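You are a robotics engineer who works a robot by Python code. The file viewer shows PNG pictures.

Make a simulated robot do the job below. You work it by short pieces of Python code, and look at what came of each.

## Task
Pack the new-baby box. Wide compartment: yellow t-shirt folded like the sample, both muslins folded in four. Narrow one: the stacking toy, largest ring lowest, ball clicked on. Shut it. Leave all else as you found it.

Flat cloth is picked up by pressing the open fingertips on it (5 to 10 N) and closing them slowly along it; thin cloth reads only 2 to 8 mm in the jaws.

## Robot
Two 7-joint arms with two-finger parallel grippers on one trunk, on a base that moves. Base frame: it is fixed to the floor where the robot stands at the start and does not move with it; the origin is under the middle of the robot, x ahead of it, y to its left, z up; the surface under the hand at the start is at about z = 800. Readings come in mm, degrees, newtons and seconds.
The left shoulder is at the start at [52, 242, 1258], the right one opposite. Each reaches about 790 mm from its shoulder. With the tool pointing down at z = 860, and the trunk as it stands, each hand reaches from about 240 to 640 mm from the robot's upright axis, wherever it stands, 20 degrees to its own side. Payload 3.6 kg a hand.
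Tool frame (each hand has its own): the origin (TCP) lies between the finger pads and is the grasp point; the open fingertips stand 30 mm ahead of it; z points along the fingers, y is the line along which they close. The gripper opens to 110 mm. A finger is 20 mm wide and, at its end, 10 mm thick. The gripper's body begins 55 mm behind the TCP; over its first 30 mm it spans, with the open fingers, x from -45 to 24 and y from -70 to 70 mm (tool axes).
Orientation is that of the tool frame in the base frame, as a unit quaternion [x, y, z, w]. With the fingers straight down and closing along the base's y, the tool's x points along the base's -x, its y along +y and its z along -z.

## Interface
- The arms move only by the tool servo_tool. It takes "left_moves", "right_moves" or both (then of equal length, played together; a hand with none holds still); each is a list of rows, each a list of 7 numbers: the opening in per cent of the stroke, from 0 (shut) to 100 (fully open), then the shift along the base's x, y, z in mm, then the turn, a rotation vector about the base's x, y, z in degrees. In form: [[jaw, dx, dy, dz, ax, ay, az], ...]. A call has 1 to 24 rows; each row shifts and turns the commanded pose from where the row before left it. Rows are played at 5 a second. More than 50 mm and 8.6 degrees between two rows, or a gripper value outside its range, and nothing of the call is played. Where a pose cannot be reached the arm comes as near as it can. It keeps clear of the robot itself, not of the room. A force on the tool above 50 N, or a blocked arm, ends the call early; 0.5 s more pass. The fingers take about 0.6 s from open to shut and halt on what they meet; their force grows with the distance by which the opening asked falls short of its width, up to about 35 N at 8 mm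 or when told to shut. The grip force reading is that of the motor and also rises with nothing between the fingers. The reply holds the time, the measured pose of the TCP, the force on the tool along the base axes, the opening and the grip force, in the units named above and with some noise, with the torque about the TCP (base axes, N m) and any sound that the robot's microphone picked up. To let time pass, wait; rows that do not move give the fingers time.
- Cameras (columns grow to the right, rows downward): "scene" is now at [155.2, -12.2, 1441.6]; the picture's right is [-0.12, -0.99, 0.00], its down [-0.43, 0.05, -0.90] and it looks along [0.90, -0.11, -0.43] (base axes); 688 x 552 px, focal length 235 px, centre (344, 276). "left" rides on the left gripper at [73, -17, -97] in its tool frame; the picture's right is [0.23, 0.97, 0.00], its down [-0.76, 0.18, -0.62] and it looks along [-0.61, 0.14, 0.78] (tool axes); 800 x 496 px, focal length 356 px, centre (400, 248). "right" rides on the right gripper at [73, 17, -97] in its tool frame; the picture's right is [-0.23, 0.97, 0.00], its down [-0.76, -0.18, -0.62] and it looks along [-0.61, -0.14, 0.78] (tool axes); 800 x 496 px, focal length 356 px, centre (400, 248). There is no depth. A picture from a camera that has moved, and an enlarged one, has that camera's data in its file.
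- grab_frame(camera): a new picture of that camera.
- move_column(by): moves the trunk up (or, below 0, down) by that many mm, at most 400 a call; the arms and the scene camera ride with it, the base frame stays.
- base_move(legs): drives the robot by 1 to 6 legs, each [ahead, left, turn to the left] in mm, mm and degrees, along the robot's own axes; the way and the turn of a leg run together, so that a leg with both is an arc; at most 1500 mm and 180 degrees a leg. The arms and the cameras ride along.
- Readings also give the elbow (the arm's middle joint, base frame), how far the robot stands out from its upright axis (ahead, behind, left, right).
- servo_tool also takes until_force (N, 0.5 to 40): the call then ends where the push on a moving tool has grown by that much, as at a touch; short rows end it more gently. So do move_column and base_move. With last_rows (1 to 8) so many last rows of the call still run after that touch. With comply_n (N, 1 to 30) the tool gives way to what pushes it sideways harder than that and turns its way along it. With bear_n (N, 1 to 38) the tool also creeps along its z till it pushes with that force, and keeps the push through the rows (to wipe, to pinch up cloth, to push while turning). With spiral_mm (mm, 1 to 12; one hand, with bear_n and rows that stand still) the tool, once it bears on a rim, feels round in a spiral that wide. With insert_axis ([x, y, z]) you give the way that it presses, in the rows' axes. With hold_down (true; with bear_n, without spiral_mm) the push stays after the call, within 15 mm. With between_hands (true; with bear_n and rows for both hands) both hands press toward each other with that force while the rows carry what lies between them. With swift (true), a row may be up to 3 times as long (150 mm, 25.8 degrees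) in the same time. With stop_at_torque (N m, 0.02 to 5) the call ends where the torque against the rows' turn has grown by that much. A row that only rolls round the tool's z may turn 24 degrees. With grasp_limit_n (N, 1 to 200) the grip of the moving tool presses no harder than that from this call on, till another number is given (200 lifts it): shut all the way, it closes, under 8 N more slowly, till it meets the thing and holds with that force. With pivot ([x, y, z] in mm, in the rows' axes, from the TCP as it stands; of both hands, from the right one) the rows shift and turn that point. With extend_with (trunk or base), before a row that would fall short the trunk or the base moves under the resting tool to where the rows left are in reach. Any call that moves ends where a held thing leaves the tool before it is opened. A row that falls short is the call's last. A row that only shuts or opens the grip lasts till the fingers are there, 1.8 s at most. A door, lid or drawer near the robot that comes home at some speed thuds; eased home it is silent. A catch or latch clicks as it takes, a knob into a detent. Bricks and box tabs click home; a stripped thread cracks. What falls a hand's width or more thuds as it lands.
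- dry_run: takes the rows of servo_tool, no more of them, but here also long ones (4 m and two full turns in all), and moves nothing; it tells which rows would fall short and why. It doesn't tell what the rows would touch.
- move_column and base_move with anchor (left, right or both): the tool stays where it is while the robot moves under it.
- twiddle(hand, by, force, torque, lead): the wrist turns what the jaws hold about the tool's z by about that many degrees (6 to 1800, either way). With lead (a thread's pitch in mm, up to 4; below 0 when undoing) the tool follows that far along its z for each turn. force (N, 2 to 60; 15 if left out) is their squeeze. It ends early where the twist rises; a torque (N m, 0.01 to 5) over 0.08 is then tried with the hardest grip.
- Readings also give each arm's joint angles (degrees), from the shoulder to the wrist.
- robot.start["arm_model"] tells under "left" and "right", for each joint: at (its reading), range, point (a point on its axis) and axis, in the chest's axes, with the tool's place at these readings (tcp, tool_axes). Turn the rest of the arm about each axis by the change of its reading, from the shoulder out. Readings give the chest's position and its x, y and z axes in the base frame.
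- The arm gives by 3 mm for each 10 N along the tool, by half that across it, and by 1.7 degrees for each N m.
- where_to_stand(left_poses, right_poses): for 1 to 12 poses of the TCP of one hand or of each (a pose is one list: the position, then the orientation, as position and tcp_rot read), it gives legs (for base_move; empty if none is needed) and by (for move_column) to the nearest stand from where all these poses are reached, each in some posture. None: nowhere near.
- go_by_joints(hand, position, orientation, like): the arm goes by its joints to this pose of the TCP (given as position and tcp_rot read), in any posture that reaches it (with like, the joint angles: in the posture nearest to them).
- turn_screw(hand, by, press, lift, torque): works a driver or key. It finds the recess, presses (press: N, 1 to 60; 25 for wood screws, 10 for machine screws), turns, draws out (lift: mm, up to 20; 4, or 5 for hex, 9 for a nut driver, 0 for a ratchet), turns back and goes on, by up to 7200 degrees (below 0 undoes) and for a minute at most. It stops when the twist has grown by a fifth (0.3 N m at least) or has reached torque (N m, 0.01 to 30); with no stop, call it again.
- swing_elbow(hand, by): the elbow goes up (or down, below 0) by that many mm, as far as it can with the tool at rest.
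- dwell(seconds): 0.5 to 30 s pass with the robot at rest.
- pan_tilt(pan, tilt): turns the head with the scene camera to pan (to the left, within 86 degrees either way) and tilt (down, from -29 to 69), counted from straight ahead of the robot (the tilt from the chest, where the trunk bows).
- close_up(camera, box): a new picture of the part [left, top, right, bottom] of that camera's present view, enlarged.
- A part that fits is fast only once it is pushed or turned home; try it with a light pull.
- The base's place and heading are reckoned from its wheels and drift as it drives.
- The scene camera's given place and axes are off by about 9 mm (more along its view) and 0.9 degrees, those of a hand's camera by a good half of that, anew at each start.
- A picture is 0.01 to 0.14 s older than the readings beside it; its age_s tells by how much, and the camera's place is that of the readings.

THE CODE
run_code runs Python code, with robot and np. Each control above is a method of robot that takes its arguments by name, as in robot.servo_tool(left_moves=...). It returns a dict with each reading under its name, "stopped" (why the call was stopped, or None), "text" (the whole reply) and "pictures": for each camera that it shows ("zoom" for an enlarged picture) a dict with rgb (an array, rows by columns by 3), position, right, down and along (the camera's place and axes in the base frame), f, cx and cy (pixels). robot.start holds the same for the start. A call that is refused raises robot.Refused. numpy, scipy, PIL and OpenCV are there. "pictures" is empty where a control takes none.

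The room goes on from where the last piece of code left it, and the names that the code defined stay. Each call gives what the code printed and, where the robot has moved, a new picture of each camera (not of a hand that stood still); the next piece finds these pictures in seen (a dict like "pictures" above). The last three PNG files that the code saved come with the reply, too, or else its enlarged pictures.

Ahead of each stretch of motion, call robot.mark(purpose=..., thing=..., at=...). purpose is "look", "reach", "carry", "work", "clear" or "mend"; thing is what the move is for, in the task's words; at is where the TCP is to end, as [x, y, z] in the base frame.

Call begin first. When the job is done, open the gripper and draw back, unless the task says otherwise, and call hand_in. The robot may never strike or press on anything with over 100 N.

Request:
begin()

```text
The code runs in /workdir/runs/start0.
time: 0.0
left_position: [397.1, 102.5, 1241.7]
left_tcp_rot: [0.001, 1.0, 0.0, -0.001]
left_wrist_force: [0.0, 0.0, 0.0]
left_ft_torque: [0.0, 0.0, 0.0]
left_gripper_width: 110.0
left_finger_force: 0.0
left_joint angles: [121.1, 30.2, -89.0, 105.4, -105.4, 120.2, -144.0]
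left_elbow: [308.1, 373.1, 1382.9]
right_position: [357.3, -210.5, 1219.3]
right_tcp_rot: [0.004, 1.0, 0.001, 0.0]
right_wrist_force: [0.0, 0.0, 0.0]
right_ft_torque: [0.0, 0.0, 0.0]
right_gripper_width: 110.0
right_finger_force: 0.0
right_joint angles: [119.0, 52.4, -86.9, 122.3, -109.4, 124.8, -150.8]
right_elbow: [247.0, -470.9, 1346.1]
trunk travel left (down, up): [-373.0, 390.0]
robot x, y, heading: [0.3, -4.2, -0.1]
stands out: [460.0, 270.0, 430.0, 530.0]
chest position: [32.9, -0.2, 1259.9]
chest axes: [[0.9959, 0.0, -0.0902], [0.0, 1.0, 0.0001], [0.0902, -0.0001, 0.9959]]
head pan, tilt: [-6.7, 25.6]
at 0 s; pictures: scene, right, left
```

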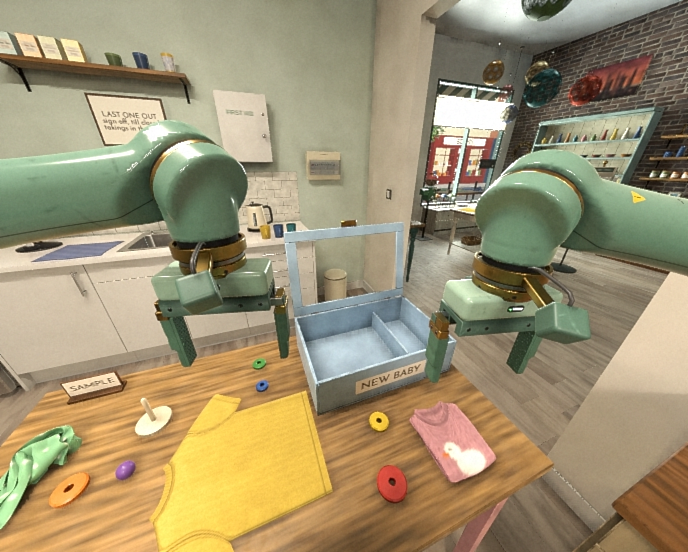

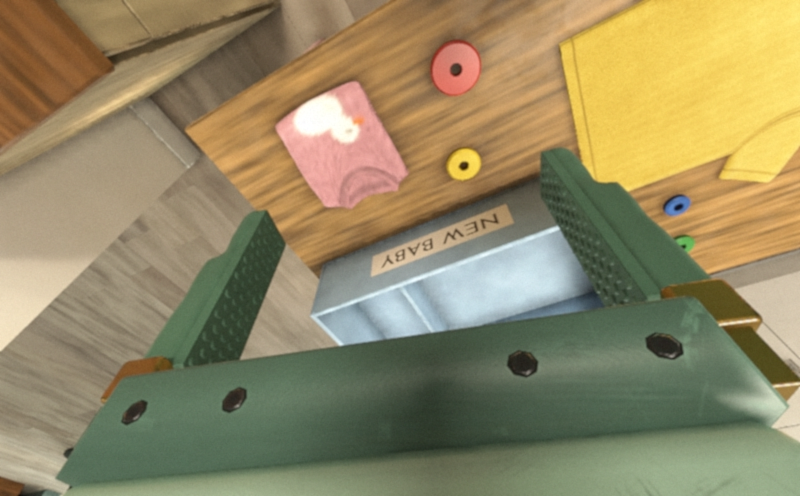

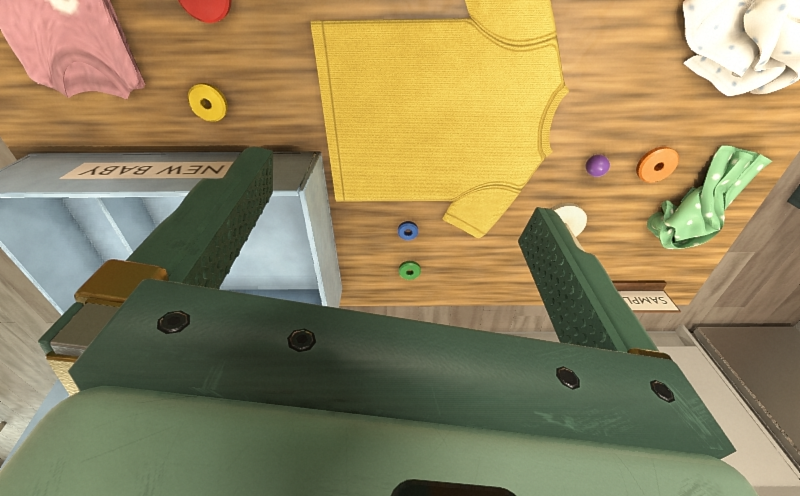

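```python
import json, numpy as np
from PIL import Image
print(robot.start.keys())
print(robot.start['arm_model'])
for c,p in robot.start['pictures'].items():
    print(c,{k:(np.round(v,3).tolist() if k!='rgb' else v.shape) for k,v in p.items()})
def save(p,name,scale=1):
    im=Image.fromarray(p['rgb'].astype(np.uint8))
    if scale!=1: im=im.resize((int(im.width*scale),int(im.height*scale)),Image.LANCZOS)
    im.save(name)
r=robot.close_up(camera='scene',box=[0,330,280,552]); save(r['pictures']['zoom'],'z1.png')
r=robot.close_up(camera='scene',box=[270,200,560,520]); save(r['pictures']['zoom'],'z2.png')
r=robot.close_up(camera='right',box=[230,20,520,230]); save(r['pictures']['zoom'],'z3.png')
print(r['text'])
```

```text
dict_keys(['stopped', 'text', 'time', 'left_position', 'left_tcp_rot', 'left_wrist_force', 'left_ft_torque', 'left_gripper_width', 'left_finger_force', 'left_joint angles', 'left_elbow', 'right_position', 'right_tcp_rot', 'right_wrist_force', 'right_ft_torque', 'right_gripper_width', 'right_finger_force', 'right_joint angles', 'right_elbow', 'trunk travel left (down, up)', 'robot x, y, heading', 'stands out', 'chest position', 'chest axes', 'head pan, tilt', 'pictures', 'arm_model'])
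{'left': {'at': [121.1, 30.2, -89.03, 105.44, -105.42, 120.2, -144.0], 'range': [[-66.0, 170.0], [-23.0, 147.0], [-147.0, 147.0], [2.0, 144.0], [-164.0, 164.0], [-164.0, 164.0], [-172.0, 172.0]], 'point': [[19.4, 173.8, 0.2], [19.4, 241.8, 0.2], [88.6, 288.9, 42.0], [262.5, 373.5, 147.6], [305.9, 291.9, 175.7], [347.0, 102.5, 204.2], [351.8, 102.5, 149.4]], 'axis': [[0.0, -1.0, 0.0001], [-0.517, 0.0001, 0.856], [-0.7398, -0.5031, -0.4468], [0.5241, -0.0146, -0.8515], [-0.2097, 0.9669, -0.1456], [0.4635, 0.6997, 0.5436], [-0.0884, -0.0005, 0.9961]], 'slides': [False, False, False, False, False, False, False], 'tcp': [363.8, 102.6, 15.0], 'tool_axes': [[-0.9961, 0.001, -0.0884], [0.001, 1.0, 0.0006], [0.0884, 0.0005, -0.9961]]}, 'right': {'at': [119.01, 52.37, -86.94, 122.26, -109.4, 124.84, -150.77], 'range': [[-66.0, 170.0], [-23.0, 147.0], [-147.0, 147.0], [2.0, 144.0], [-164.0, 164.0], [-164.0, 164.0], [-172.0, 172.0]], 'point': [[19.4, -173.6, 0.2], [19.4, -241.6, 0.2], [69.4, -315.8, 28.0], [205.3, -471.0, 105.3], [254.5, -394.5, 138.3], [308.9, -210.8, 178.6], [313.9, -210.7, 123.8]], 'axis': [[0.0, -1.0, 0.0001], [0.4854, -0.0001, -0.8743], [0.5338, -0.792, 0.2964], [-0.5217, -0.0326, 0.8525], [0.2779, 0.9383, 0.2059], [-0.3697, 0.7599, -0.5347], [0.0908, 0.0017, -0.9959]], 'slides': [False, False, False, False, False, False, False], 'tcp': [326.1, -210.4, -10.6], 'tool_axes': [[-0.9958, 0.008, -0.0908], [0.0078, 1.0, 0.0024], [0.0908, 0.0017, -0.9959]]}}
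scene {'position': [155.2, -12.2, 1441.6], 'right': [-0.117, -0.993, 0.0], 'down': [-0.43, 0.051, -0.901], 'along': [0.895, -0.106, -0.433], 'f': 234.6, 'cx': 344.0, 'cy': 276.0, 'age_s': 0.034, 'rgb': (552, 688, 3)}
right {'position': [284.3, -192.9, 1317.0], 'right': [0.236, 0.972, 0.002], 'down': [0.76, -0.186, 0.623], 'along': [0.606, -0.146, -0.782], 'f': 356.3, 'cx': 400.0, 'cy': 248.0, 'age_s': 0.044, 'rgb': (496, 800, 3)}
left {'position': [324.7, 85.9, 1338.8], 'right': [-0.226, 0.974, 0.001], 'down': [0.763, 0.176, 0.622], 'along': [0.605, 0.141, -0.783], 'f': 356.3, 'cx': 400.0, 'cy': 248.0, 'age_s': 0.04, 'rgb': (496, 800, 3)}
2.36 times; it has an f, cx and cy of its own
at 0 s; pictures: z1.png, z2.png, z3.png
```

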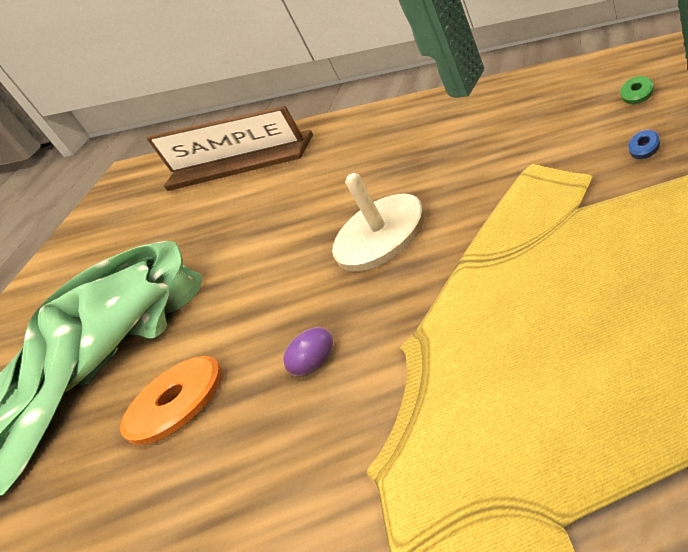

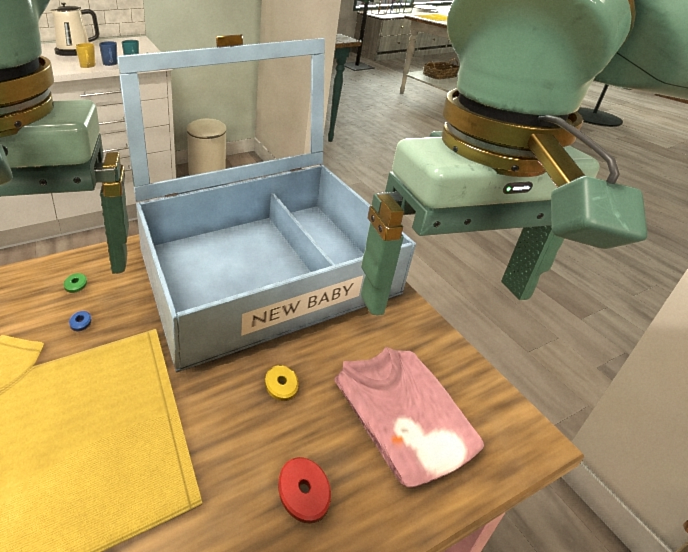

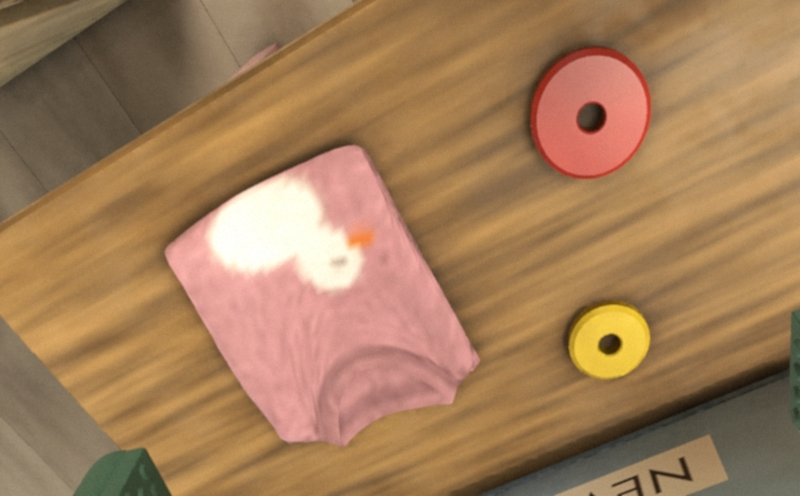

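```python
from scipy.spatial.transform import Rotation as Rot
def ray(p,u,v):
    d=np.array(p['along'])+np.array(p['right'])*(u-p['cx'])/p['f']+np.array(p['down'])*(v-p['cy'])/p['f']
    return np.array(p['position'],float),d/np.linalg.norm(d)
def hit(p,u,v,z=800):
    o,d=ray(p,u,v); return o+d*(z-o[2])/d[2]
def proj(p,X):
    X=np.array(X,float)-np.array(p['position'])
    a=X@np.array(p['along'])
    return np.array([p['cx']+p['f']*(X@np.array(p['right']))/a,p['cy']+p['f']*(X@np.array(p['down']))/a]).T
def tri(obs):
    A=np.zeros((3,3));b=np.zeros(3)
    for p,u,v in obs:
        o,d=ray(p,u,v);M=np.eye(3)-np.outer(d,d);A+=M;b+=M@o
    X=np.linalg.solve(A,b)
    return X,[np.round(proj(p,X)-[u,v],1) for p,u,v in obs]
import cv2
def ortho(p,x0,x1,y0,y1,z=800,s=1.0,grid=50,name=None):
    # top-down view: up = +x, left = +y
    H=int((x1-x0)*s);W=int((y1-y0)*s)
    xs=x1-(np.arange(H)+.5)/s; ys=y1-(np.arange(W)+.5)/s
    XX,YY=np.meshgrid(xs,ys,indexing='ij')
    P=np.stack([XX,YY,np.full_like(XX,z)],-1).reshape(-1,3)
    uv=proj(p,P).reshape(H,W,2).astype(np.float32)
    dep=((P-np.array(p['position']))@np.array(p['along'])).reshape(H,W)
    uv[dep<=0]=-10
    im=cv2.remap(np.ascontiguousarray(p['rgb']).astype(np.uint8),uv[...,0]-.5*0,uv[...,1]-.5*0,cv2.INTER_CUBIC)
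    im=np.ascontiguousarray(im)
    if grid:
        ov=im.copy()
        for x in range(int(np.ceil(x0/grid))*grid,int(x1)+1,grid):
            r=int((x1-x)*s);cv2.line(ov,(0,r),(W,r),(0,0,255) if x%100==0 else (0,160,255),1)
        for y in range(int(np.ceil(y0/grid))*grid,int(y1)+1,grid):
            c=int((y1-y)*s);cv2.line(ov,(c,0),(c,H),(0,0,255) if y%100==0 else (0,160,255),1)
        im=cv2.addWeighted(ov,.35,im,.65,0)
        for x in range(int(np.ceil(x0/grid))*grid,int(x1)+1,grid):
            r=int((x1-x)*s);cv2.putText(im,str(x),(2,r-2),cv2.FONT_HERSHEY_SIMPLEX,.4,(255,255,255),1)
        for y in range(int(np.ceil(y0/grid))*grid,int(y1)+1,grid):
            c=int((y1-y)*s);cv2.putText(im,str(y),(c+2,12),cv2.FONT_HERSHEY_SIMPLEX,.4,(255,255,255),1)
    if name: Image.fromarray(im).save(name)
    return im
S0=robot.start['pictures']
robot.mark(purpose='look',thing='table with muslins and t-shirt',at=[397,102,1242])
r=robot.pan_tilt(pan=22,tilt=55)
print(r['text'])
S1=robot.grab_frame(camera='scene')['pictures']['scene']
save(S1,'a.png',1.6)
ortho(S1,100,950,-550,950,s=1,name='o1.png')
ortho(S0['left'],100,950,-550,950,s=1,name='o2.png');
```

```text
time: 1.3
left_position: [397.1, 102.5, 1241.7]
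left_tcp_rot: [0.001, 1.0, 0.0, -0.001]
left_wrist_force: [0.2, 0.2, 0.0]
left_ft_torque: [-0.03, 0.02, -0.01]
left_gripper_width: 110.0
left_finger_force: 0.0
left_joint angles: [121.1, 30.2, -89.0, 105.4, -105.4, 120.2, -144.0]
left_elbow: [308.1, 373.1, 1382.9]
right_position: [357.3, -210.5, 1219.3]
right_tcp_rot: [0.004, 1.0, 0.001, 0.0]
right_wrist_force: [0.0, 0.0, -0.3]
right_ft_torque: [-0.01, 0.0, 0.0]
right_gripper_width: 110.0
right_finger_force: 0.1
right_joint angles: [119.0, 52.4, -86.9, 122.3, -109.4, 124.8, -150.8]
right_elbow: [247.0, -470.9, 1346.1]
trunk travel left (down, up): [-373.0, 390.0]
robot x, y, heading: [0.3, -4.2, -0.1]
stands out: [460.0, 270.0, 430.0, 530.0]
chest position: [32.9, -0.2, 1259.9]
chest axes: [[0.9959, 0.0, -0.0902], [0.0, 1.0, 0.0], [0.0902, 0.0, 0.9959]]
head pan, tilt: [22.1, 55.0]
at 1 s; pictures: scene, a.png, o1.png, o2.png
```

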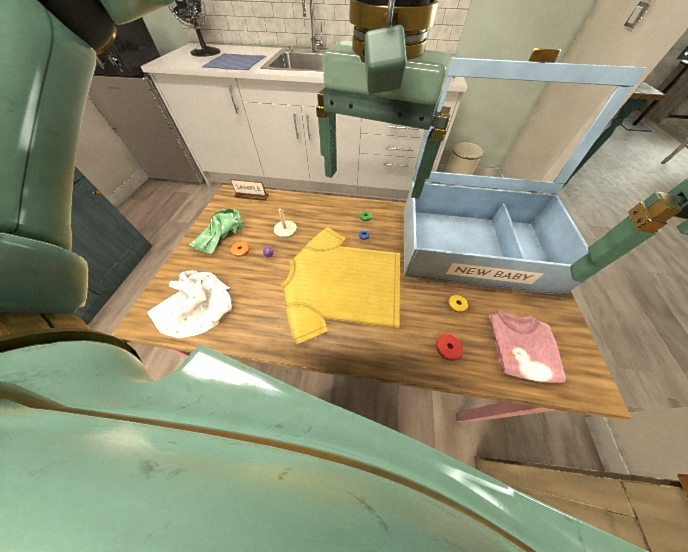

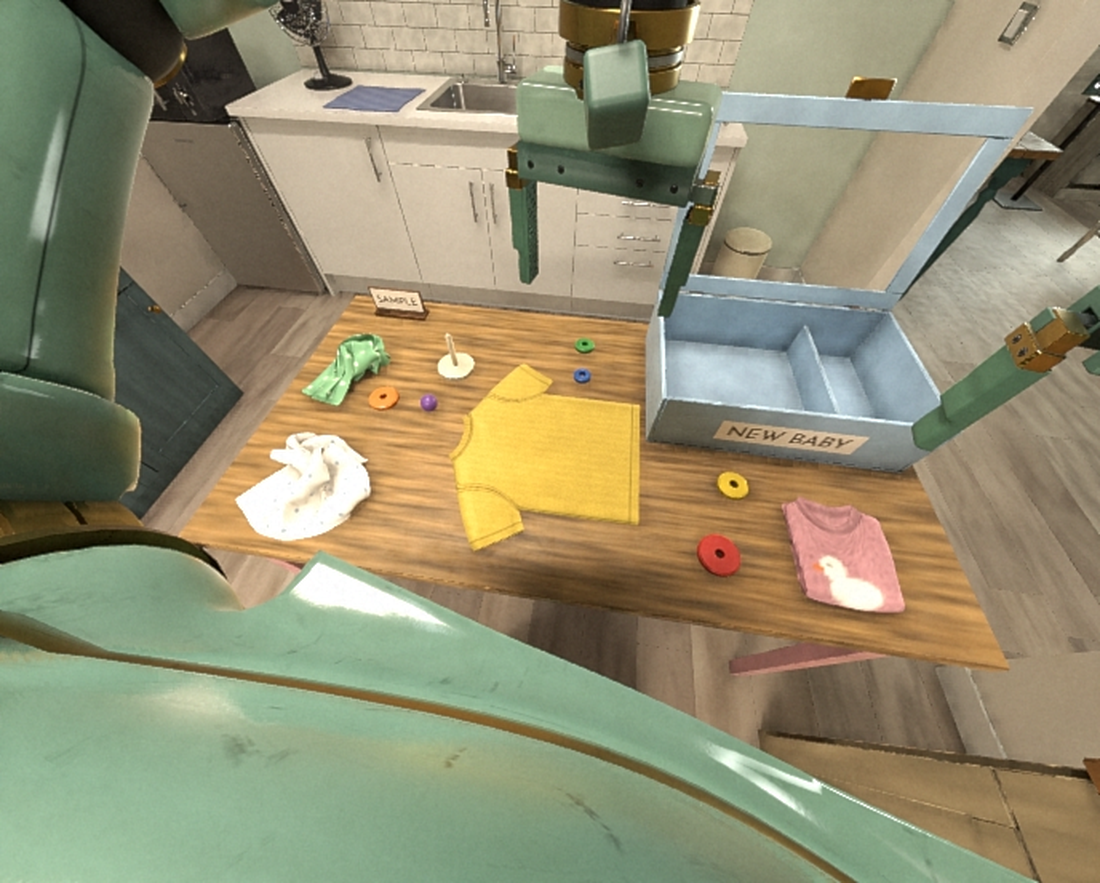

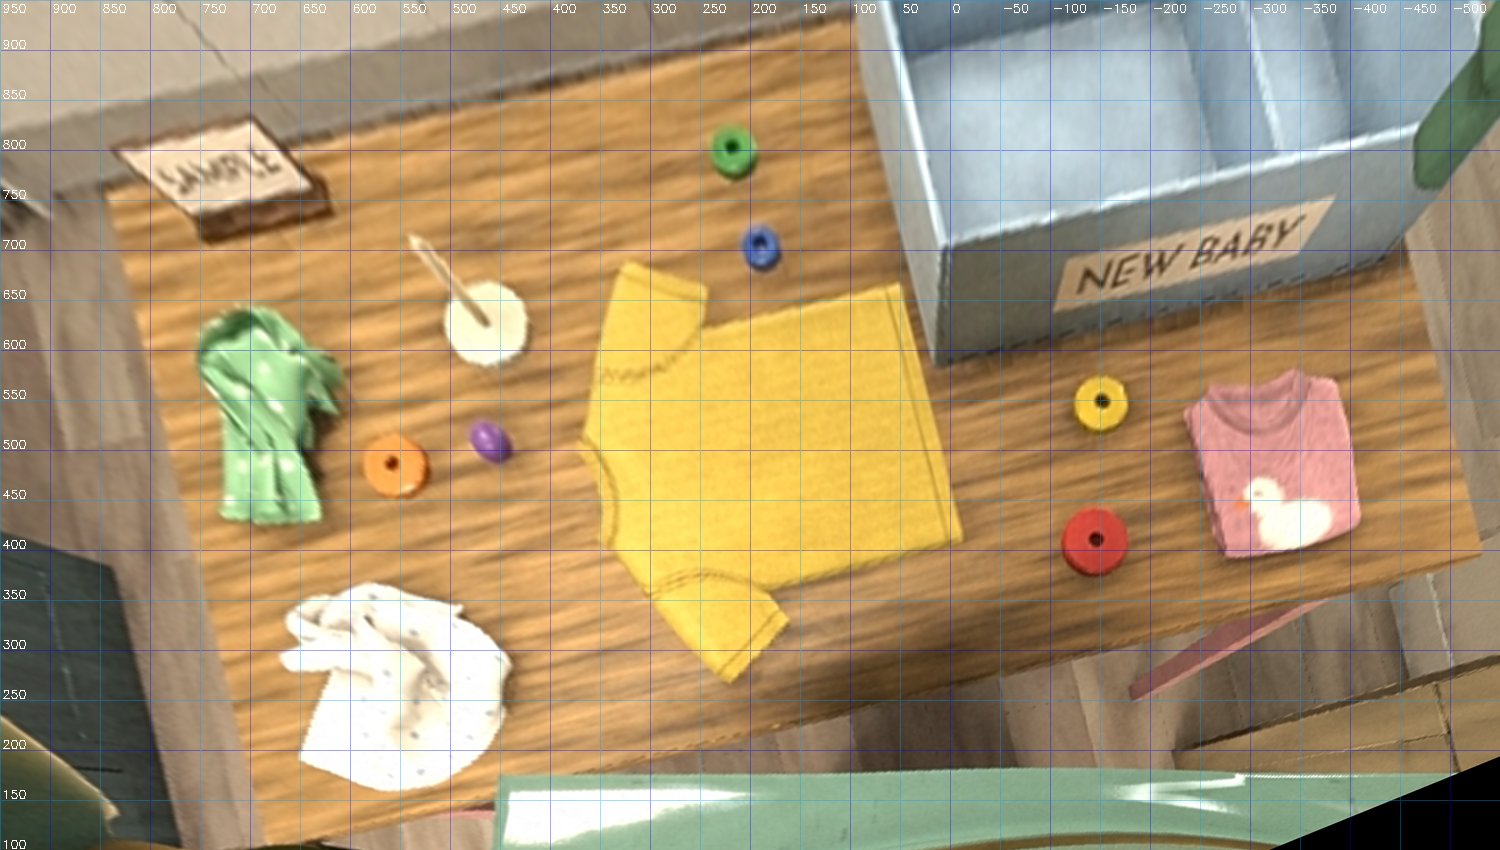

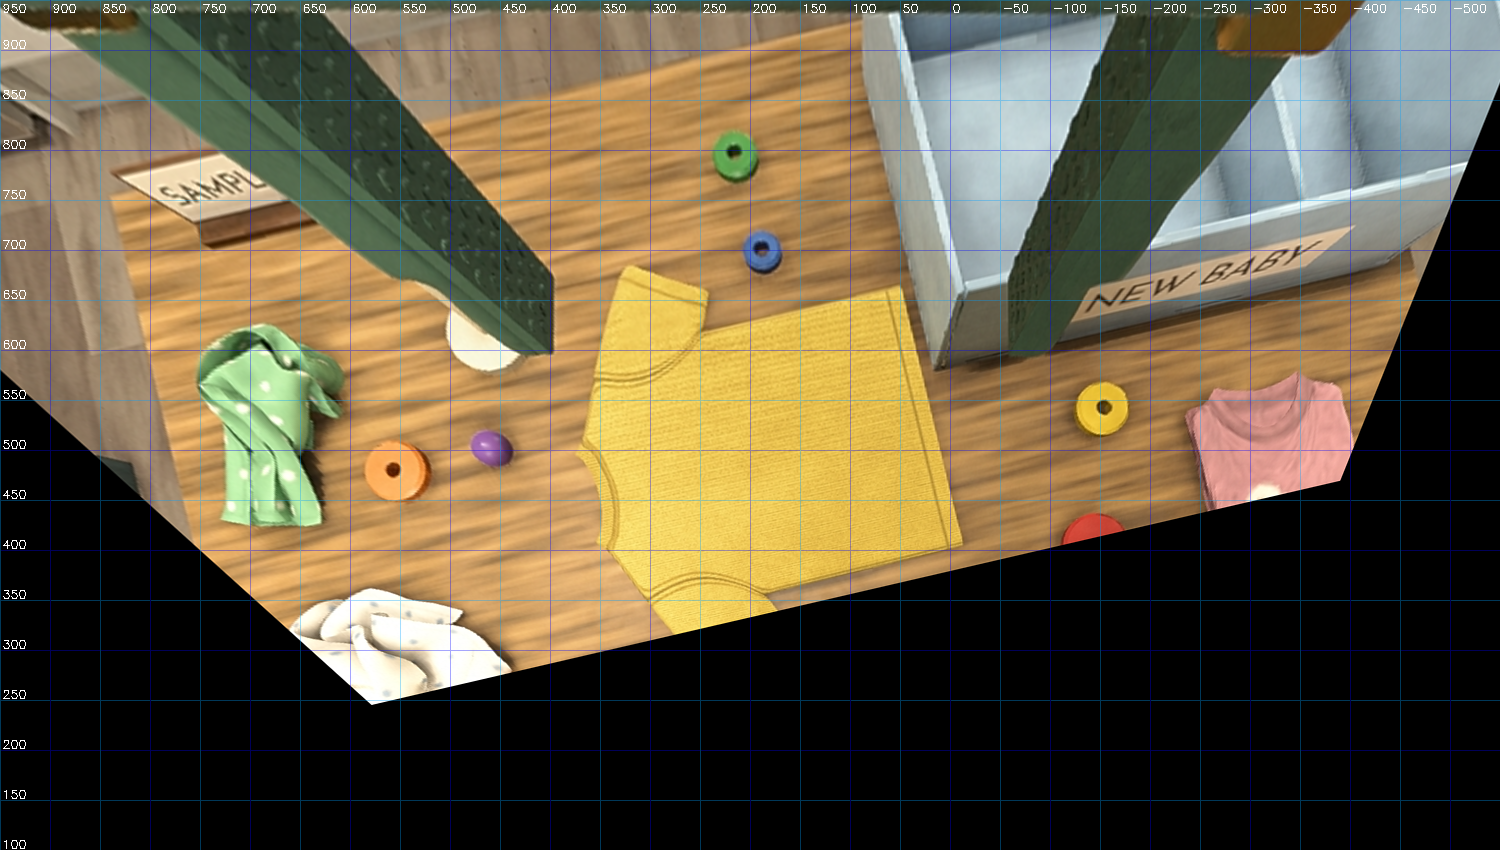

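```python
def zoom(cam,box,name=None):
    p=robot.close_up(camera=cam,box=[int(b) for b in box])['pictures']['zoom']
    if name: save(p,name)
    return p
Zb=zoom('scene',[390,30,660,300],'z1.png')
Zs=zoom('scene',[470,290,590,400],'z2.png')
Zm=zoom('scene',[135,190,315,345],'z3.png')
for z in (Zb,Zs,Zm): print(z['rgb'].shape,z['f'],z['cx'],z['cy'])
```

```text
(552, 688, 3) 479.6 -15.3 502.9
(552, 688, 3) 1177.2 -589.4 -70.3
(552, 688, 3) 835.4 767.8 306.3
at 1 s; pictures: z1.png, z2.png, z3.png
```

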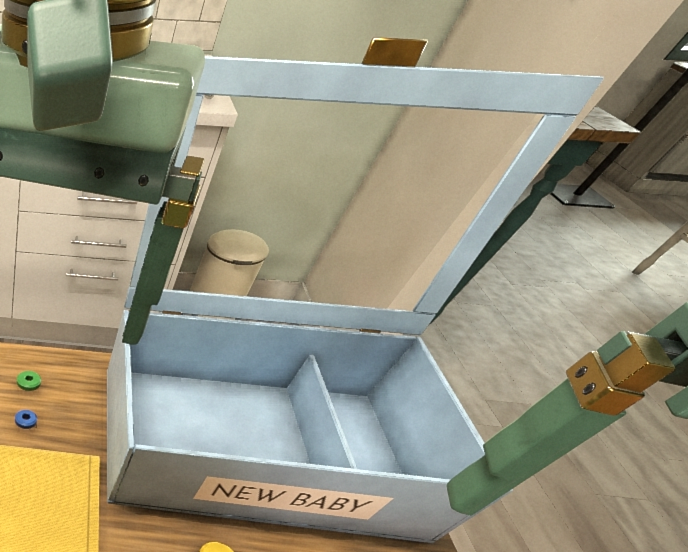

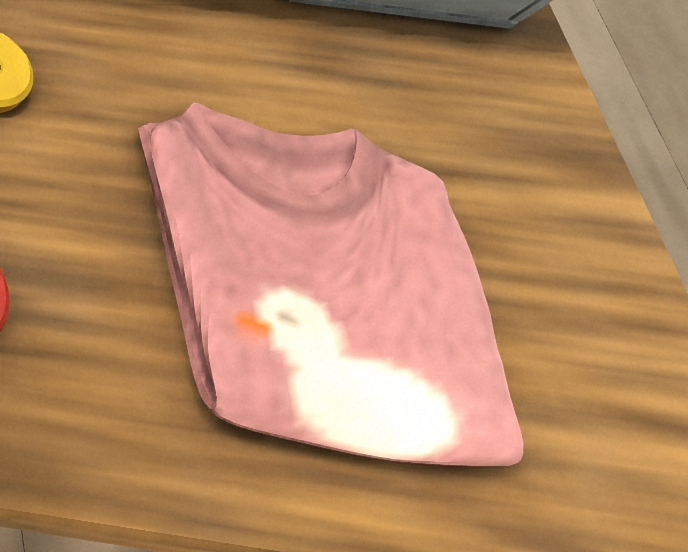

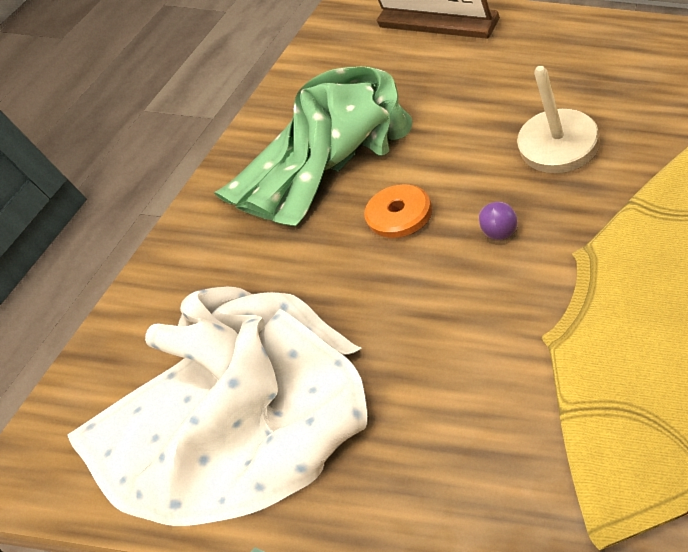

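```python
TH=np.radians(13.1)
def T(p):  # base->table frame
    p=np.array(p,float);c,s=np.cos(TH),np.sin(TH)
    return np.round(np.array([c*p[0]+s*p[1],-s*p[0]+c*p[1]]+list(p[2:])),1)
def B(q):
    q=np.array(q,float);c,s=np.cos(TH),np.sin(TH)
    return np.array([c*q[0]-s*q[1],s*q[0]+c*q[1]]+list(q[2:]))
def Tcam(p):
    q=dict(p); R=Rot.from_euler('z',-TH).as_matrix()
    for k in ('position','right','down','along'): q[k]=R@np.array(p[k],float)
    return q
L0,R0,C0=S0['left'],S0['right'],S0['scene']
print('table z check: yellow ring', tri([(L0,206,103),(R0,464,166),(S1,458.5,302.5)]))
print('hem corner near', tri([(L0,311,21),(R0,559,44),(S1,399,327)]))
print('hem corner far', tri([(L0,336,201),(S1,399.5,253)]))
print('far sleeve', tri([(L0,479,238),(R0,768,182),(S1,327.5,227.5)]))
X,e=tri([(L0,303,193),(Zb,133,448),(R0,558,226)]);print('box FL top',T(X),e)
print('box FL bottom',T(hit(Zb,110,501)),T(hit(L0,319,151)))
print('box FR bottom',T(hit(Zb,432,541)),T(hit(R0,323,265)))
for z in (910,920,930):
    print(z,'FL',T(hit(Zb,133,448,z)),'BL',T(hit(Zb,127,312,z)),'BR',T(hit(Zb,417,336,z)),'FR',T(hit(R0,311,316,z)))
print('floor BL',T(hit(Zb,133,374,806)),'floor div',T(hit(Zb,289,389,806)),'floor BR',T(hit(Zb,368,397,806)))
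ortho(Tcam(S1),220,980,-680,720,s=1,name='o1.png');
ortho(Tcam(R0),250,600,-600,-200,z=812,s=2.5,name='o2.png');
```

```text
table z check: yellow ring (array([ 543.40610806, -152.0959237 ,  804.65786436]), [array([-0.2,  2.3]), array([ 0.4, -2. ]), array([0.3, 0.3])])
hem corner near (array([407.82506721, -13.10170885, 802.11003344]), [array([-1.4,  2.6]), array([ 1.1, -1.6]), array([-0.3,  0.7])])
hem corner far (array([662.40453001,  50.39795011, 802.89259204]), [array([-0.1, -0. ]), array([-0.1,  0. ])])
far sleeve (array([690.95392922, 324.35340227, 795.90137868]), [array([-1. ,  1.6]), array([-0.1, -2.9]), array([-0.1, -0.4])])
box FL top [ 651.8 -157.6  821.9] [array([-2.5, 11.4]), array([3.7, 6.6]), array([ 5.1, -7.9])]
box FL bottom [ 571.8 -121.5  800. ] [ 566.5 -118.   800. ]
box FR bottom [ 572.8 -576.8  800. ] [ 572.  -588.1  800. ]
910 FL [ 582.2 -128.5  910. ] BL [ 892.4 -124.2  910. ] BR [ 899.  -588.7  910. ] FR [ 587.7 -601.6  910. ]
920 FL [ 572.9 -125.8  920. ] BL [ 876.6 -121.6  920. ] BR [ 883.  -576.5  920. ] FR [ 579. -593.  920.]
930 FL [ 563.5 -123.2  930. ] BL [ 860.9 -119.1  930. ] BR [ 867.1 -564.3  930. ] FR [ 570.2 -584.4  930. ]
floor BL [ 862.8 -159.7  806. ] floor div [ 865.4 -434.9  806. ] floor BR [ 865.5 -568.5  806. ]
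at 1 s; pictures: o1.png, o2.png
```

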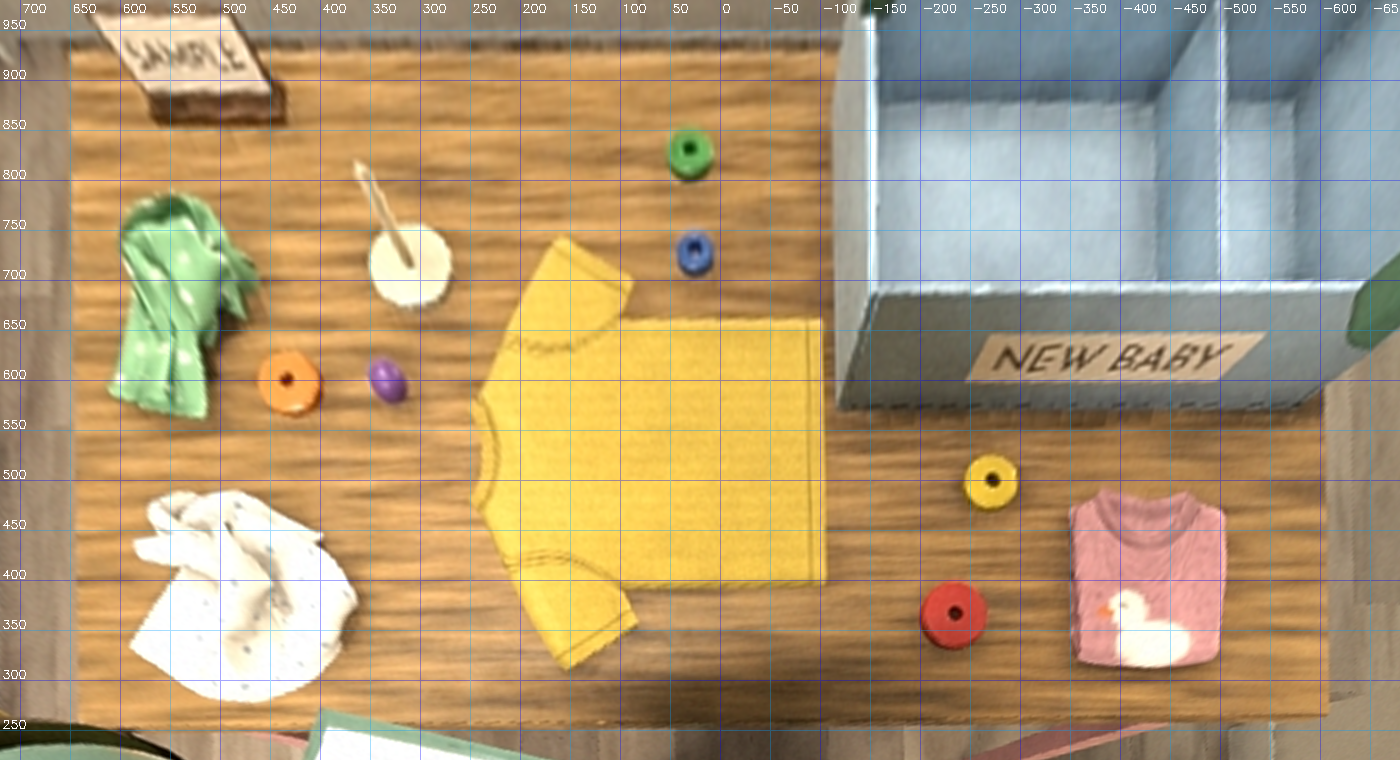

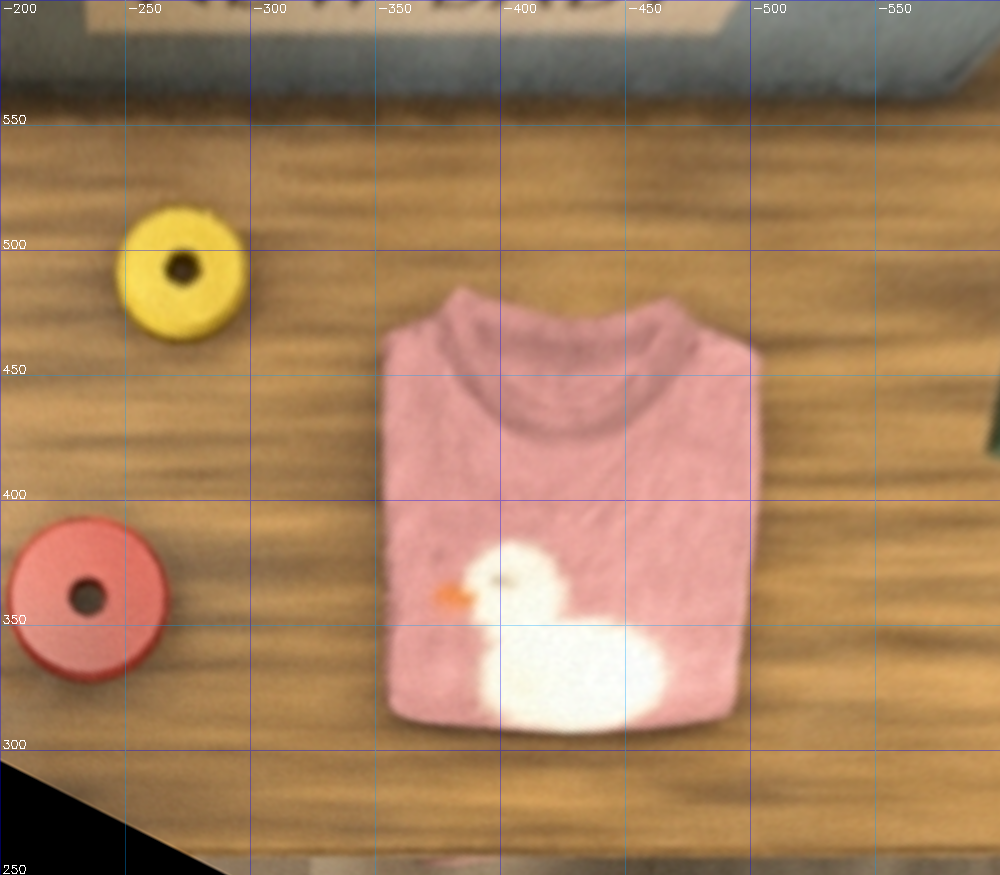

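```python
RD=Rot.from_matrix(np.array([[-1,0,0],[0,1,0],[0,0,-1.]]))
def ori(yaw=0,lean=0,roll=0):
    # table-frame yaw; lean>0: fingers point away from camera side (about closing axis); roll about tool x
    return Rot.from_euler('z',TH)*Rot.from_euler('z',yaw,degrees=True)*Rot.from_euler('y',-lean,degrees=True)*Rot.from_euler('x',roll,degrees=True)*RD
def pose(q,R): return [float(x) for x in list(B(q))+list(R.as_quat())]
print(ori(0,30).apply([0,0,1]))
def wts(l=None,r=None):
    kw={}
    if l: kw['left_poses']=l
    if r: kw['right_poses']=r
    o=robot.where_to_stand(**kw); print(o['text']); return o
wts([pose([825,30,830],ori())])
wts([pose([720,120,830],ori()),pose([335,120,830],ori())],[pose([650,-45,830],ori()),pose([404,-45,830],ori())])
wts(None,[pose([925,-350,1220],ori(0,80))])
wts(None,[pose([722,-505,880],ori(0,0))])
```

```text
[ 0.48698798  0.11332565 -0.8660254 ]
legs: [[150.0, 0.0, 0.0], [0.0, 0.0, -30.0]]
by: -100.0
legs: None
by: None
legs: [[150.0, 0.0, 0.0], [0.0, 0.0, 30.0]]
by: -100.0
legs: [[225.0, -150.0, 0.0], [0.0, 0.0, 15.0]]
by: -100.0
at 1 s; pictures: scene
```

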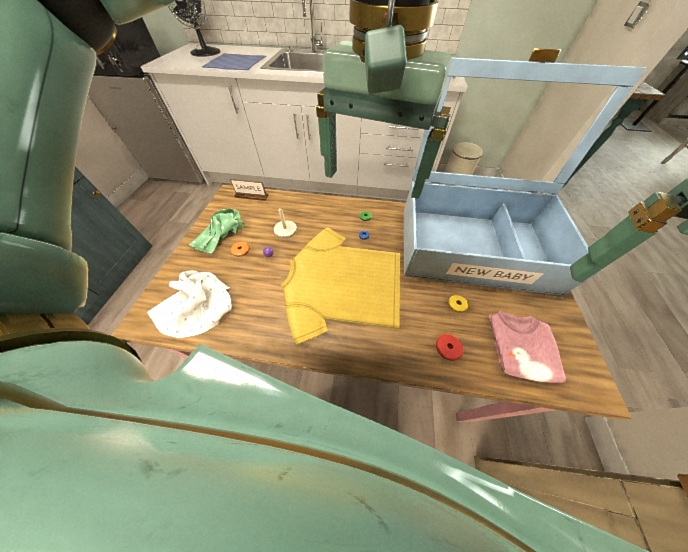

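```python
from scipy.optimize import least_squares
AM=robot.start['arm_model']
def fk(hand,q,full=False):
    m=AM[hand];R=np.eye(3);t=np.zeros(3);pts=[]
    for i in range(7):
        a=np.array(m['axis'][i]);a=a/np.linalg.norm(a);p=np.array(m['point'][i])
        pts.append(R@p+t)
        th=np.radians(q[i]-m['at'][i]);K=np.array([[0,-a[2],a[1]],[a[2],0,-a[0]],[-a[1],a[0],0]])
        Ri=np.eye(3)+np.sin(th)*K+(1-np.cos(th))*K@K
        t=R@(p-Ri@p)+t;R=R@Ri
    P=R@np.array(m['tcp'])+t;Rt=R@np.array(m['tool_axes']).T
    return (P,Rt,pts) if full else (P,Rt)
ST=dict(robot.start)
def chest(st=None):
    st=st or ST
    return np.array(st['chest position']),np.array(st['chest axes']).T
def ik(hand,P,R,q0,ch=None,w=0.02):
    cp,cR=ch or chest()
    Pl=cR.T@(np.array(P)-cp);Rl=cR.T@R.as_matrix()
    rg=np.array(AM[hand]['range']);lo=rg[:,0]+2;hi=rg[:,1]-2
    q0=np.clip(q0,lo+.1,hi-.1)
    def f(q):
        p,r=fk(hand,q)
        return np.r_[p-Pl,3*np.degrees(Rot.from_matrix(r@Rl.T).as_rotvec()),w*(q-q0)]
    s=least_squares(f,q0,bounds=(lo,hi),max_nfev=60)
    e=f(s.x);return s.x,np.linalg.norm(e[:3]),np.linalg.norm(e[3:6])/3
for h in ('left','right'):
    cp,cR=chest();p,r,pts=fk(h,ST[h+'_joint angles'],True);print(cR@p+cp,np.round([cR@x+cp for x in pts]))
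def chest_at(u,v,dz=0,yaw=0,fwd=33,pitch=5.2):
    Rz=Rot.from_euler('z',TH+np.radians(yaw))
    return B([u,v,1260+dz])+Rz.apply([fwd,0,0]),(Rz*Rot.from_euler('y',pitch,degrees=True)).as_matrix()
def chain(hand,poses,ch,q=None,n=4):
    q=np.array(ST[hand+'_joint angles']) if q is None else q
    for P,R in poses:
        cp,cR=ch;p0,r0=fk(hand,q);p0=cR@p0+cp;r0=Rot.from_matrix(cR@r0)
        rv=(R*r0.inv()).as_rotvec()
        for k in range(1,n+1):
            q,ep,er=ik(hand,p0+(B(P)-p0)*k/n,Rot.from_rotvec(rv*k/n)*r0,q,ch)
        el=ch[1]@fk(hand,q,True)[2][3]+ch[0]
        print(hand,P,np.round(q).astype(int),'err %.0f %.0f'%(ep,er),'elbow',T(el).round())
    return q
ch=chest_at(80,30,-100)
chain('left',[([335,125,830],ori(0,25)),([460,125,950],ori(0,0)),([580,125,835],ori(0,-35)),([715,125,830],ori(0,0)),([470,125,835],ori(0,35))],ch)
chain('right',[([404,-45,830],ori(0,25)),([460,-45,900],ori(0,0)),([510,-45,835],ori(0,-35)),([650,-45,830],ori(0,0)),([540,-45,835],ori(0,35))],ch)
for y in (90,-90):
  chain('left',[([335,125,830],ori(y,0)),([580,125,835],ori(y,0)),([715,125,830],ori(y,0))],ch)
  chain('right',[([404,-75,830],ori(y,0)),([650,-75,830],ori(y,0))],ch)
```

```text
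[ 396.64187999  102.32070695 1242.26478062] [[  52.  174. 1258.]
 [  52.  242. 1258.]
 [ 125.  289. 1294.]
 [ 308.  373. 1383.]
 [ 353.  292. 1407.]
 [ 397.  102. 1432.]
 [ 397.  102. 1377.]]
[ 356.67141628 -210.58419974 1219.96436225] [[  52. -174. 1258.]
 [  52. -242. 1258.]
 [ 105. -316. 1281.]
 [ 247. -471. 1346.]
 [ 299. -395. 1375.]
 [ 356. -211. 1410.]
 [ 357. -211. 1355.]]
left [335, 125, 830] [ 112  -12 -144  142 -162   81  -35] err 3 1 elbow [ 429.  193. 1222.]
left [460, 125, 950] [ 127   20 -130  118  -89   63 -116] err 0 0 elbow [ 397.  356. 1303.]
left [580, 125, 835] [  90    8 -116   53  -90  104 -170] err 14 8 elbow [ 442.  289. 1117.]
left [715, 125, 830] [  89   -1 -121   31  -90   78 -170] err 9 5 elbow [ 440.  239. 1111.]
left [470, 125, 835] [ 113    3 -145  127 -162   74  -55] err 2 1 elbow [ 437.  270. 1230.]
right [404, -45, 830] [ 100   11 -131  132 -162   88  -70] err 0 0 elbow [ 443. -250. 1168.]
right [460, -45, 900] [ 106   23 -115  115 -112   79 -113] err 0 0 elbow [ 427. -310. 1202.]
right [510, -45, 835] [  90    9 -117   64  -87  104 -167] err 0 0 elbow [ 442. -236. 1117.]
right [650, -45, 830] [  91    6 -115   54 -100   80 -156] err 0 0 elbow [ 444. -219. 1126.]
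right [540, -45, 835] [ 100   16 -129  113 -162   78  -83] err 0 0 elbow [ 439. -276. 1165.]
left [335, 125, 830] [  68   32  -97  135 -158  112  -23] err 0 0 elbow [ 380.  411. 1027.]
left [580, 125, 835] [  77   22  -87   83 -138  101  -60] err 0 0 elbow [ 418.  361. 1064.]
left [715, 125, 830] [  81   -8  -83   11 -129   90  -97] err 6 2 elbow [ 428.  197. 1087.]
right [404, -75, 830] [ 118    8 -145  124 -111   41 -170] err 1 1 elbow [ 429. -239. 1257.]
right [650, -75, 830] [ 110   10 -145   92 -120   34 -170] err 28 27 elbow [ 439. -250. 1212.]
left [335, 125, 830] [ 101   19 -128  135 -134   72 -170] err 0 0 elbow [ 435.  352. 1169.]
left [580, 125, 835] [ 114    9 -145  102 -117   38 -170] err 21 19 elbow [ 434.  303. 1236.]
left [715, 125, 830] [ 105    7 -145   79 -120   29 -170] err 36 33 elbow [ 443.  296. 1191.]
right [404, -75, 830] [  67   34  -89  124 -153  110  -36] err 0 0 elbow [ 375. -363. 1030.]
right [650, -75, 830] [  77   13  -83   58 -137  100  -76] err 0 0 elbow [ 428. -256. 1064.]
at 1 s; pictures: none, as the robot has not moved
```

```python
for u in (750,850,900,950,1050):
    print(u);o=wts([pose([u,150,830],ori(45))])
for ub,dz in ((70,-100),(100,-60),(120,-100)):
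    print('base',ub,dz)
    ch=chest_at(ub,35,dz)
    chain('left',[([400,200,1000],ori(90,0)),([335,125,830],ori(180,-20)),([460,125,950],ori(180,0)),([580,125,835],ori(180,30)),([715,125,830],ori(180,0)),([470,125,835],ori(180,-45))],ch)
    chain('right',[([400,-200,1000],ori(-90,0)),([404,-45,830],ori(180,-25)),([460,-45,900],ori(180,0)),([510,-45,835],ori(180,40)),([650,-45,830],ori(180,15)),([540,-45,835],ori(180,-45))],ch)
```

```text
750
legs: [[150.0, 75.0, 0.0]]
by: -100.0
850
legs: [[150.0, 0.0, 0.0], [0.0, 0.0, -30.0]]
by: -100.0
900
legs: [[1050.0, 225.0, 0.0]]
by: 0.0
950
legs: [[1050.0, 225.0, 0.0]]
by: 0.0
1050
legs: [[1125.0, 0.0, 0.0]]
by: 0.0
base 70 -100
left [400, 200, 1000] [  95   47  -83  134 -124  117  -42] err 0 0 elbow [ 357.  485. 1162.]
left [335, 125, 830] [ 101    8 -134  140 -162   89  118] err 0 0 elbow [ 435.  299. 1171.]
left [460, 125, 950] [ 114   26 -115  115 -104   81   61] err 0 0 elbow [ 402.  390. 1242.]
left [580, 125, 835] [  87   -3 -123   30  -88  115  -11] err 0 0 elbow [ 428.  237. 1100.]
left [715, 125, 830] [  84   -9 -120   11  -88   83   -4] err 12 4 elbow [ 418.  201. 1088.]
left [470, 125, 835] [ 113   -4 -145  124 -162   81  127] err 9 7 elbow [ 426.  240. 1228.]
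right [400, -200, 1000] [  94   62  -82  136 -124  117  -55] err 0 0 elbow [ 295. -468. 1160.]
right [404, -45, 830] [ 100   14 -131  131 -162   87  107] err 0 0 elbow [ 431. -258. 1166.]
right [460, -45, 900] [ 105   24 -115  113 -112   80   64] err 0 0 elbow [ 416. -310. 1199.]
right [510, -45, 835] [  88    5 -119   53  -87  113    2] err 0 0 elbow [ 432. -211. 1107.]
right [650, -45, 830] [  84  -11 -120   11  -91  103  -12] err 6 2 elbow [ 416. -124. 1085.]
right [540, -45, 835] [ 110    1 -145  112 -162   71  121] err 4 3 elbow [ 430. -196. 1218.]
base 100 -60
left [400, 200, 1000] [  88   48  -85  140 -131  114  -36] err 0 0 elbow [ 382.  488. 1174.]
left [335, 125, 830] [ 102   -9 -145  137 -162   80  140] err 2 2 elbow [ 458.  211. 1214.]
left [460, 125, 950] [ 121   18 -130  121  -97   60   74] err 0 0 elbow [ 433.  353. 1316.]
left [580, 125, 835] [  88    0 -131   43  -75  100    0] err 0 0 elbow [ 460.  257. 1142.]
left [715, 125, 830] [  81  -10 -130   11  -79   81   -3] err 3 1 elbow [ 441.  199. 1106.]
left [470, 125, 835] [ 105   -7 -145  121 -162   86  126] err 15 10 elbow [ 460.  224. 1228.]
right [400, -200, 1000] [  89   64  -85  142 -128  112  -49] err 2 1 elbow [ 314. -475. 1184.]
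right [404, -45, 830] [ 104   -4 -145  130 -162   76  132] err 1 1 elbow [ 462. -169. 1225.]
right [460, -45, 900] [ 114   14 -133  117 -104   57   80] err 0 0 elbow [ 450. -263. 1281.]
right [510, -45, 835] [  89    5 -129   59  -73   99    8] err 0 0 elbow [ 461. -210. 1146.]
right [650, -45, 830] [  84   -7 -131   24  -78   94   -3] err 0 0 elbow [ 450. -146. 1121.]
right [540, -45, 835] [ 104   -1 -145  111 -162   75  120] err 8 7 elbow [ 464. -183. 1225.]
base 120 -100
left [400, 200, 1000] [  96   47  -83  142 -121  116  -33] err 4 2 elbow [ 406.  486. 1167.]
left [335, 125, 830] [  98   -2 -134  142 -162   97  126] err 10 3 elbow [ 484.  244. 1153.]
left [460, 125, 950] [ 114   27 -113  126 -108   82   71] err 0 0 elbow [ 450.  396. 1241.]
left [580, 125, 835] [  92    9 -119   60  -87  102   11] err 0 0 elbow [ 483.  302. 1124.]
left [715, 125, 830] [  90    3 -117   43  -96   81   14] err 0 0 elbow [ 483.  267. 1118.]
left [470, 125, 835] [ 113  -12 -145  131 -162   89  135] err 12 7 elbow [ 467.  196. 1230.]
right [400, -200, 1000] [ 100   64  -87  142 -118  115  -50] err 10 4 elbow [ 334. -475. 1173.]
right [404, -45, 830] [ 106    0 -139  138 -162   85  128] err 0 0 elbow [ 483. -187. 1198.]
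right [460, -45, 900] [ 115   20 -124  123 -107   68   79] err 0 0 elbow [ 462. -291. 1243.]
right [510, -45, 835] [  93   11 -123   72  -77   99   17] err 0 0 elbow [ 483. -242. 1131.]
right [650, -45, 830] [  93    3 -124   49  -84   90   12] err 0 0 elbow [ 484. -199. 1132.]
right [540, -45, 835] [ 112   -3 -145  120 -162   79  125] err 7 5 elbow [ 476. -172. 1226.]
at 1 s; pictures: scene
```

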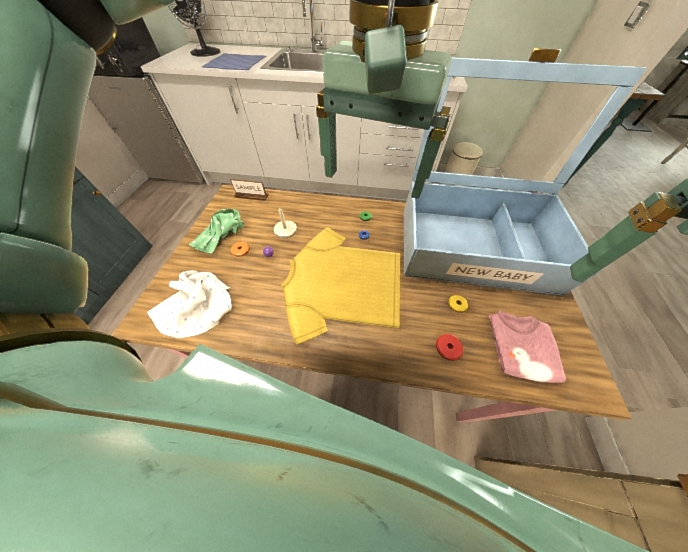

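```python
def upd(r):
    for k,v in r.items():
        if k not in('pictures','text'): ST[k]=v
    return r
def brief(r=None):
    s=ST
    for h in('left','right'):
        R=Rot.from_euler('z',-TH)*Rot.from_quat(s[h+'_tcp_rot'])
        print(h,'T',T(s[h+'_position']),'z',R.apply([0,0,1]).round(2),'x',R.apply([1,0,0]).round(2),'w',s[h+'_gripper_width'],'gf',s[h+'_finger_force'],'F',s[h+'_wrist_force'],'q',np.round(s[h+'_joint angles']).astype(int))
    print('t',s['time'],'stopped:',s.get('stopped'),'base',T(s['robot x, y, heading'][:2]),s['robot x, y, heading'][2],'chest',T(s['chest position']),'pitch',round(np.degrees(np.arcsin(-s['chest axes'][0][2])),1))
robot.mark(purpose='reach',thing='yellow t-shirt',at=[397,102,1142])
r=upd(robot.move_column(by=-100));brief();print(r['text'][-420:])
```

```text
left T [ 409.    10.4 1143. ] z [-0.  0. -1.] x [-0.97  0.23  0.  ] w 110.0 gf 0.0 F [-0.1, 0.3, -0.4] q [ 131   32  -92  112  -99  115 -138]
right T [ 299.9 -286.6 1120.3] z [-0.  0. -1.] x [-0.97  0.23  0.  ] w 110.0 gf 0.0 F [0.0, -0.7, -0.1] q [ 124   54  -84  128 -107  126 -147]
t 3.1 stopped: None base [-0.7 -4.2] -0.1 chest [  60.6  -14.3 1159.8] pitch 10.0
_gripper_width: 110.0
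right_finger_force: 0.0
right_joint angles: [124.0, 54.3, -84.0, 127.8, -107.1, 125.9, -147.0]
right_elbow: [268.1, -478.0, 1243.0]
trunk travel left (down, up): [-273.0, 490.0]
robot x, y, heading: [0.3, -4.2, -0.1]
stands out: [460.0, 270.0, 440.0, 540.0]
chest position: [62.3, -0.2, 1159.8]
chest axes: [[0.985, 0.0, -0.1728], [0.0, 1.0, 0.0], [0.1728, 0.0, 0.985]]
head pan, tilt: [22.1, 55.1]
at 3 s; pictures: scene, right, left
```

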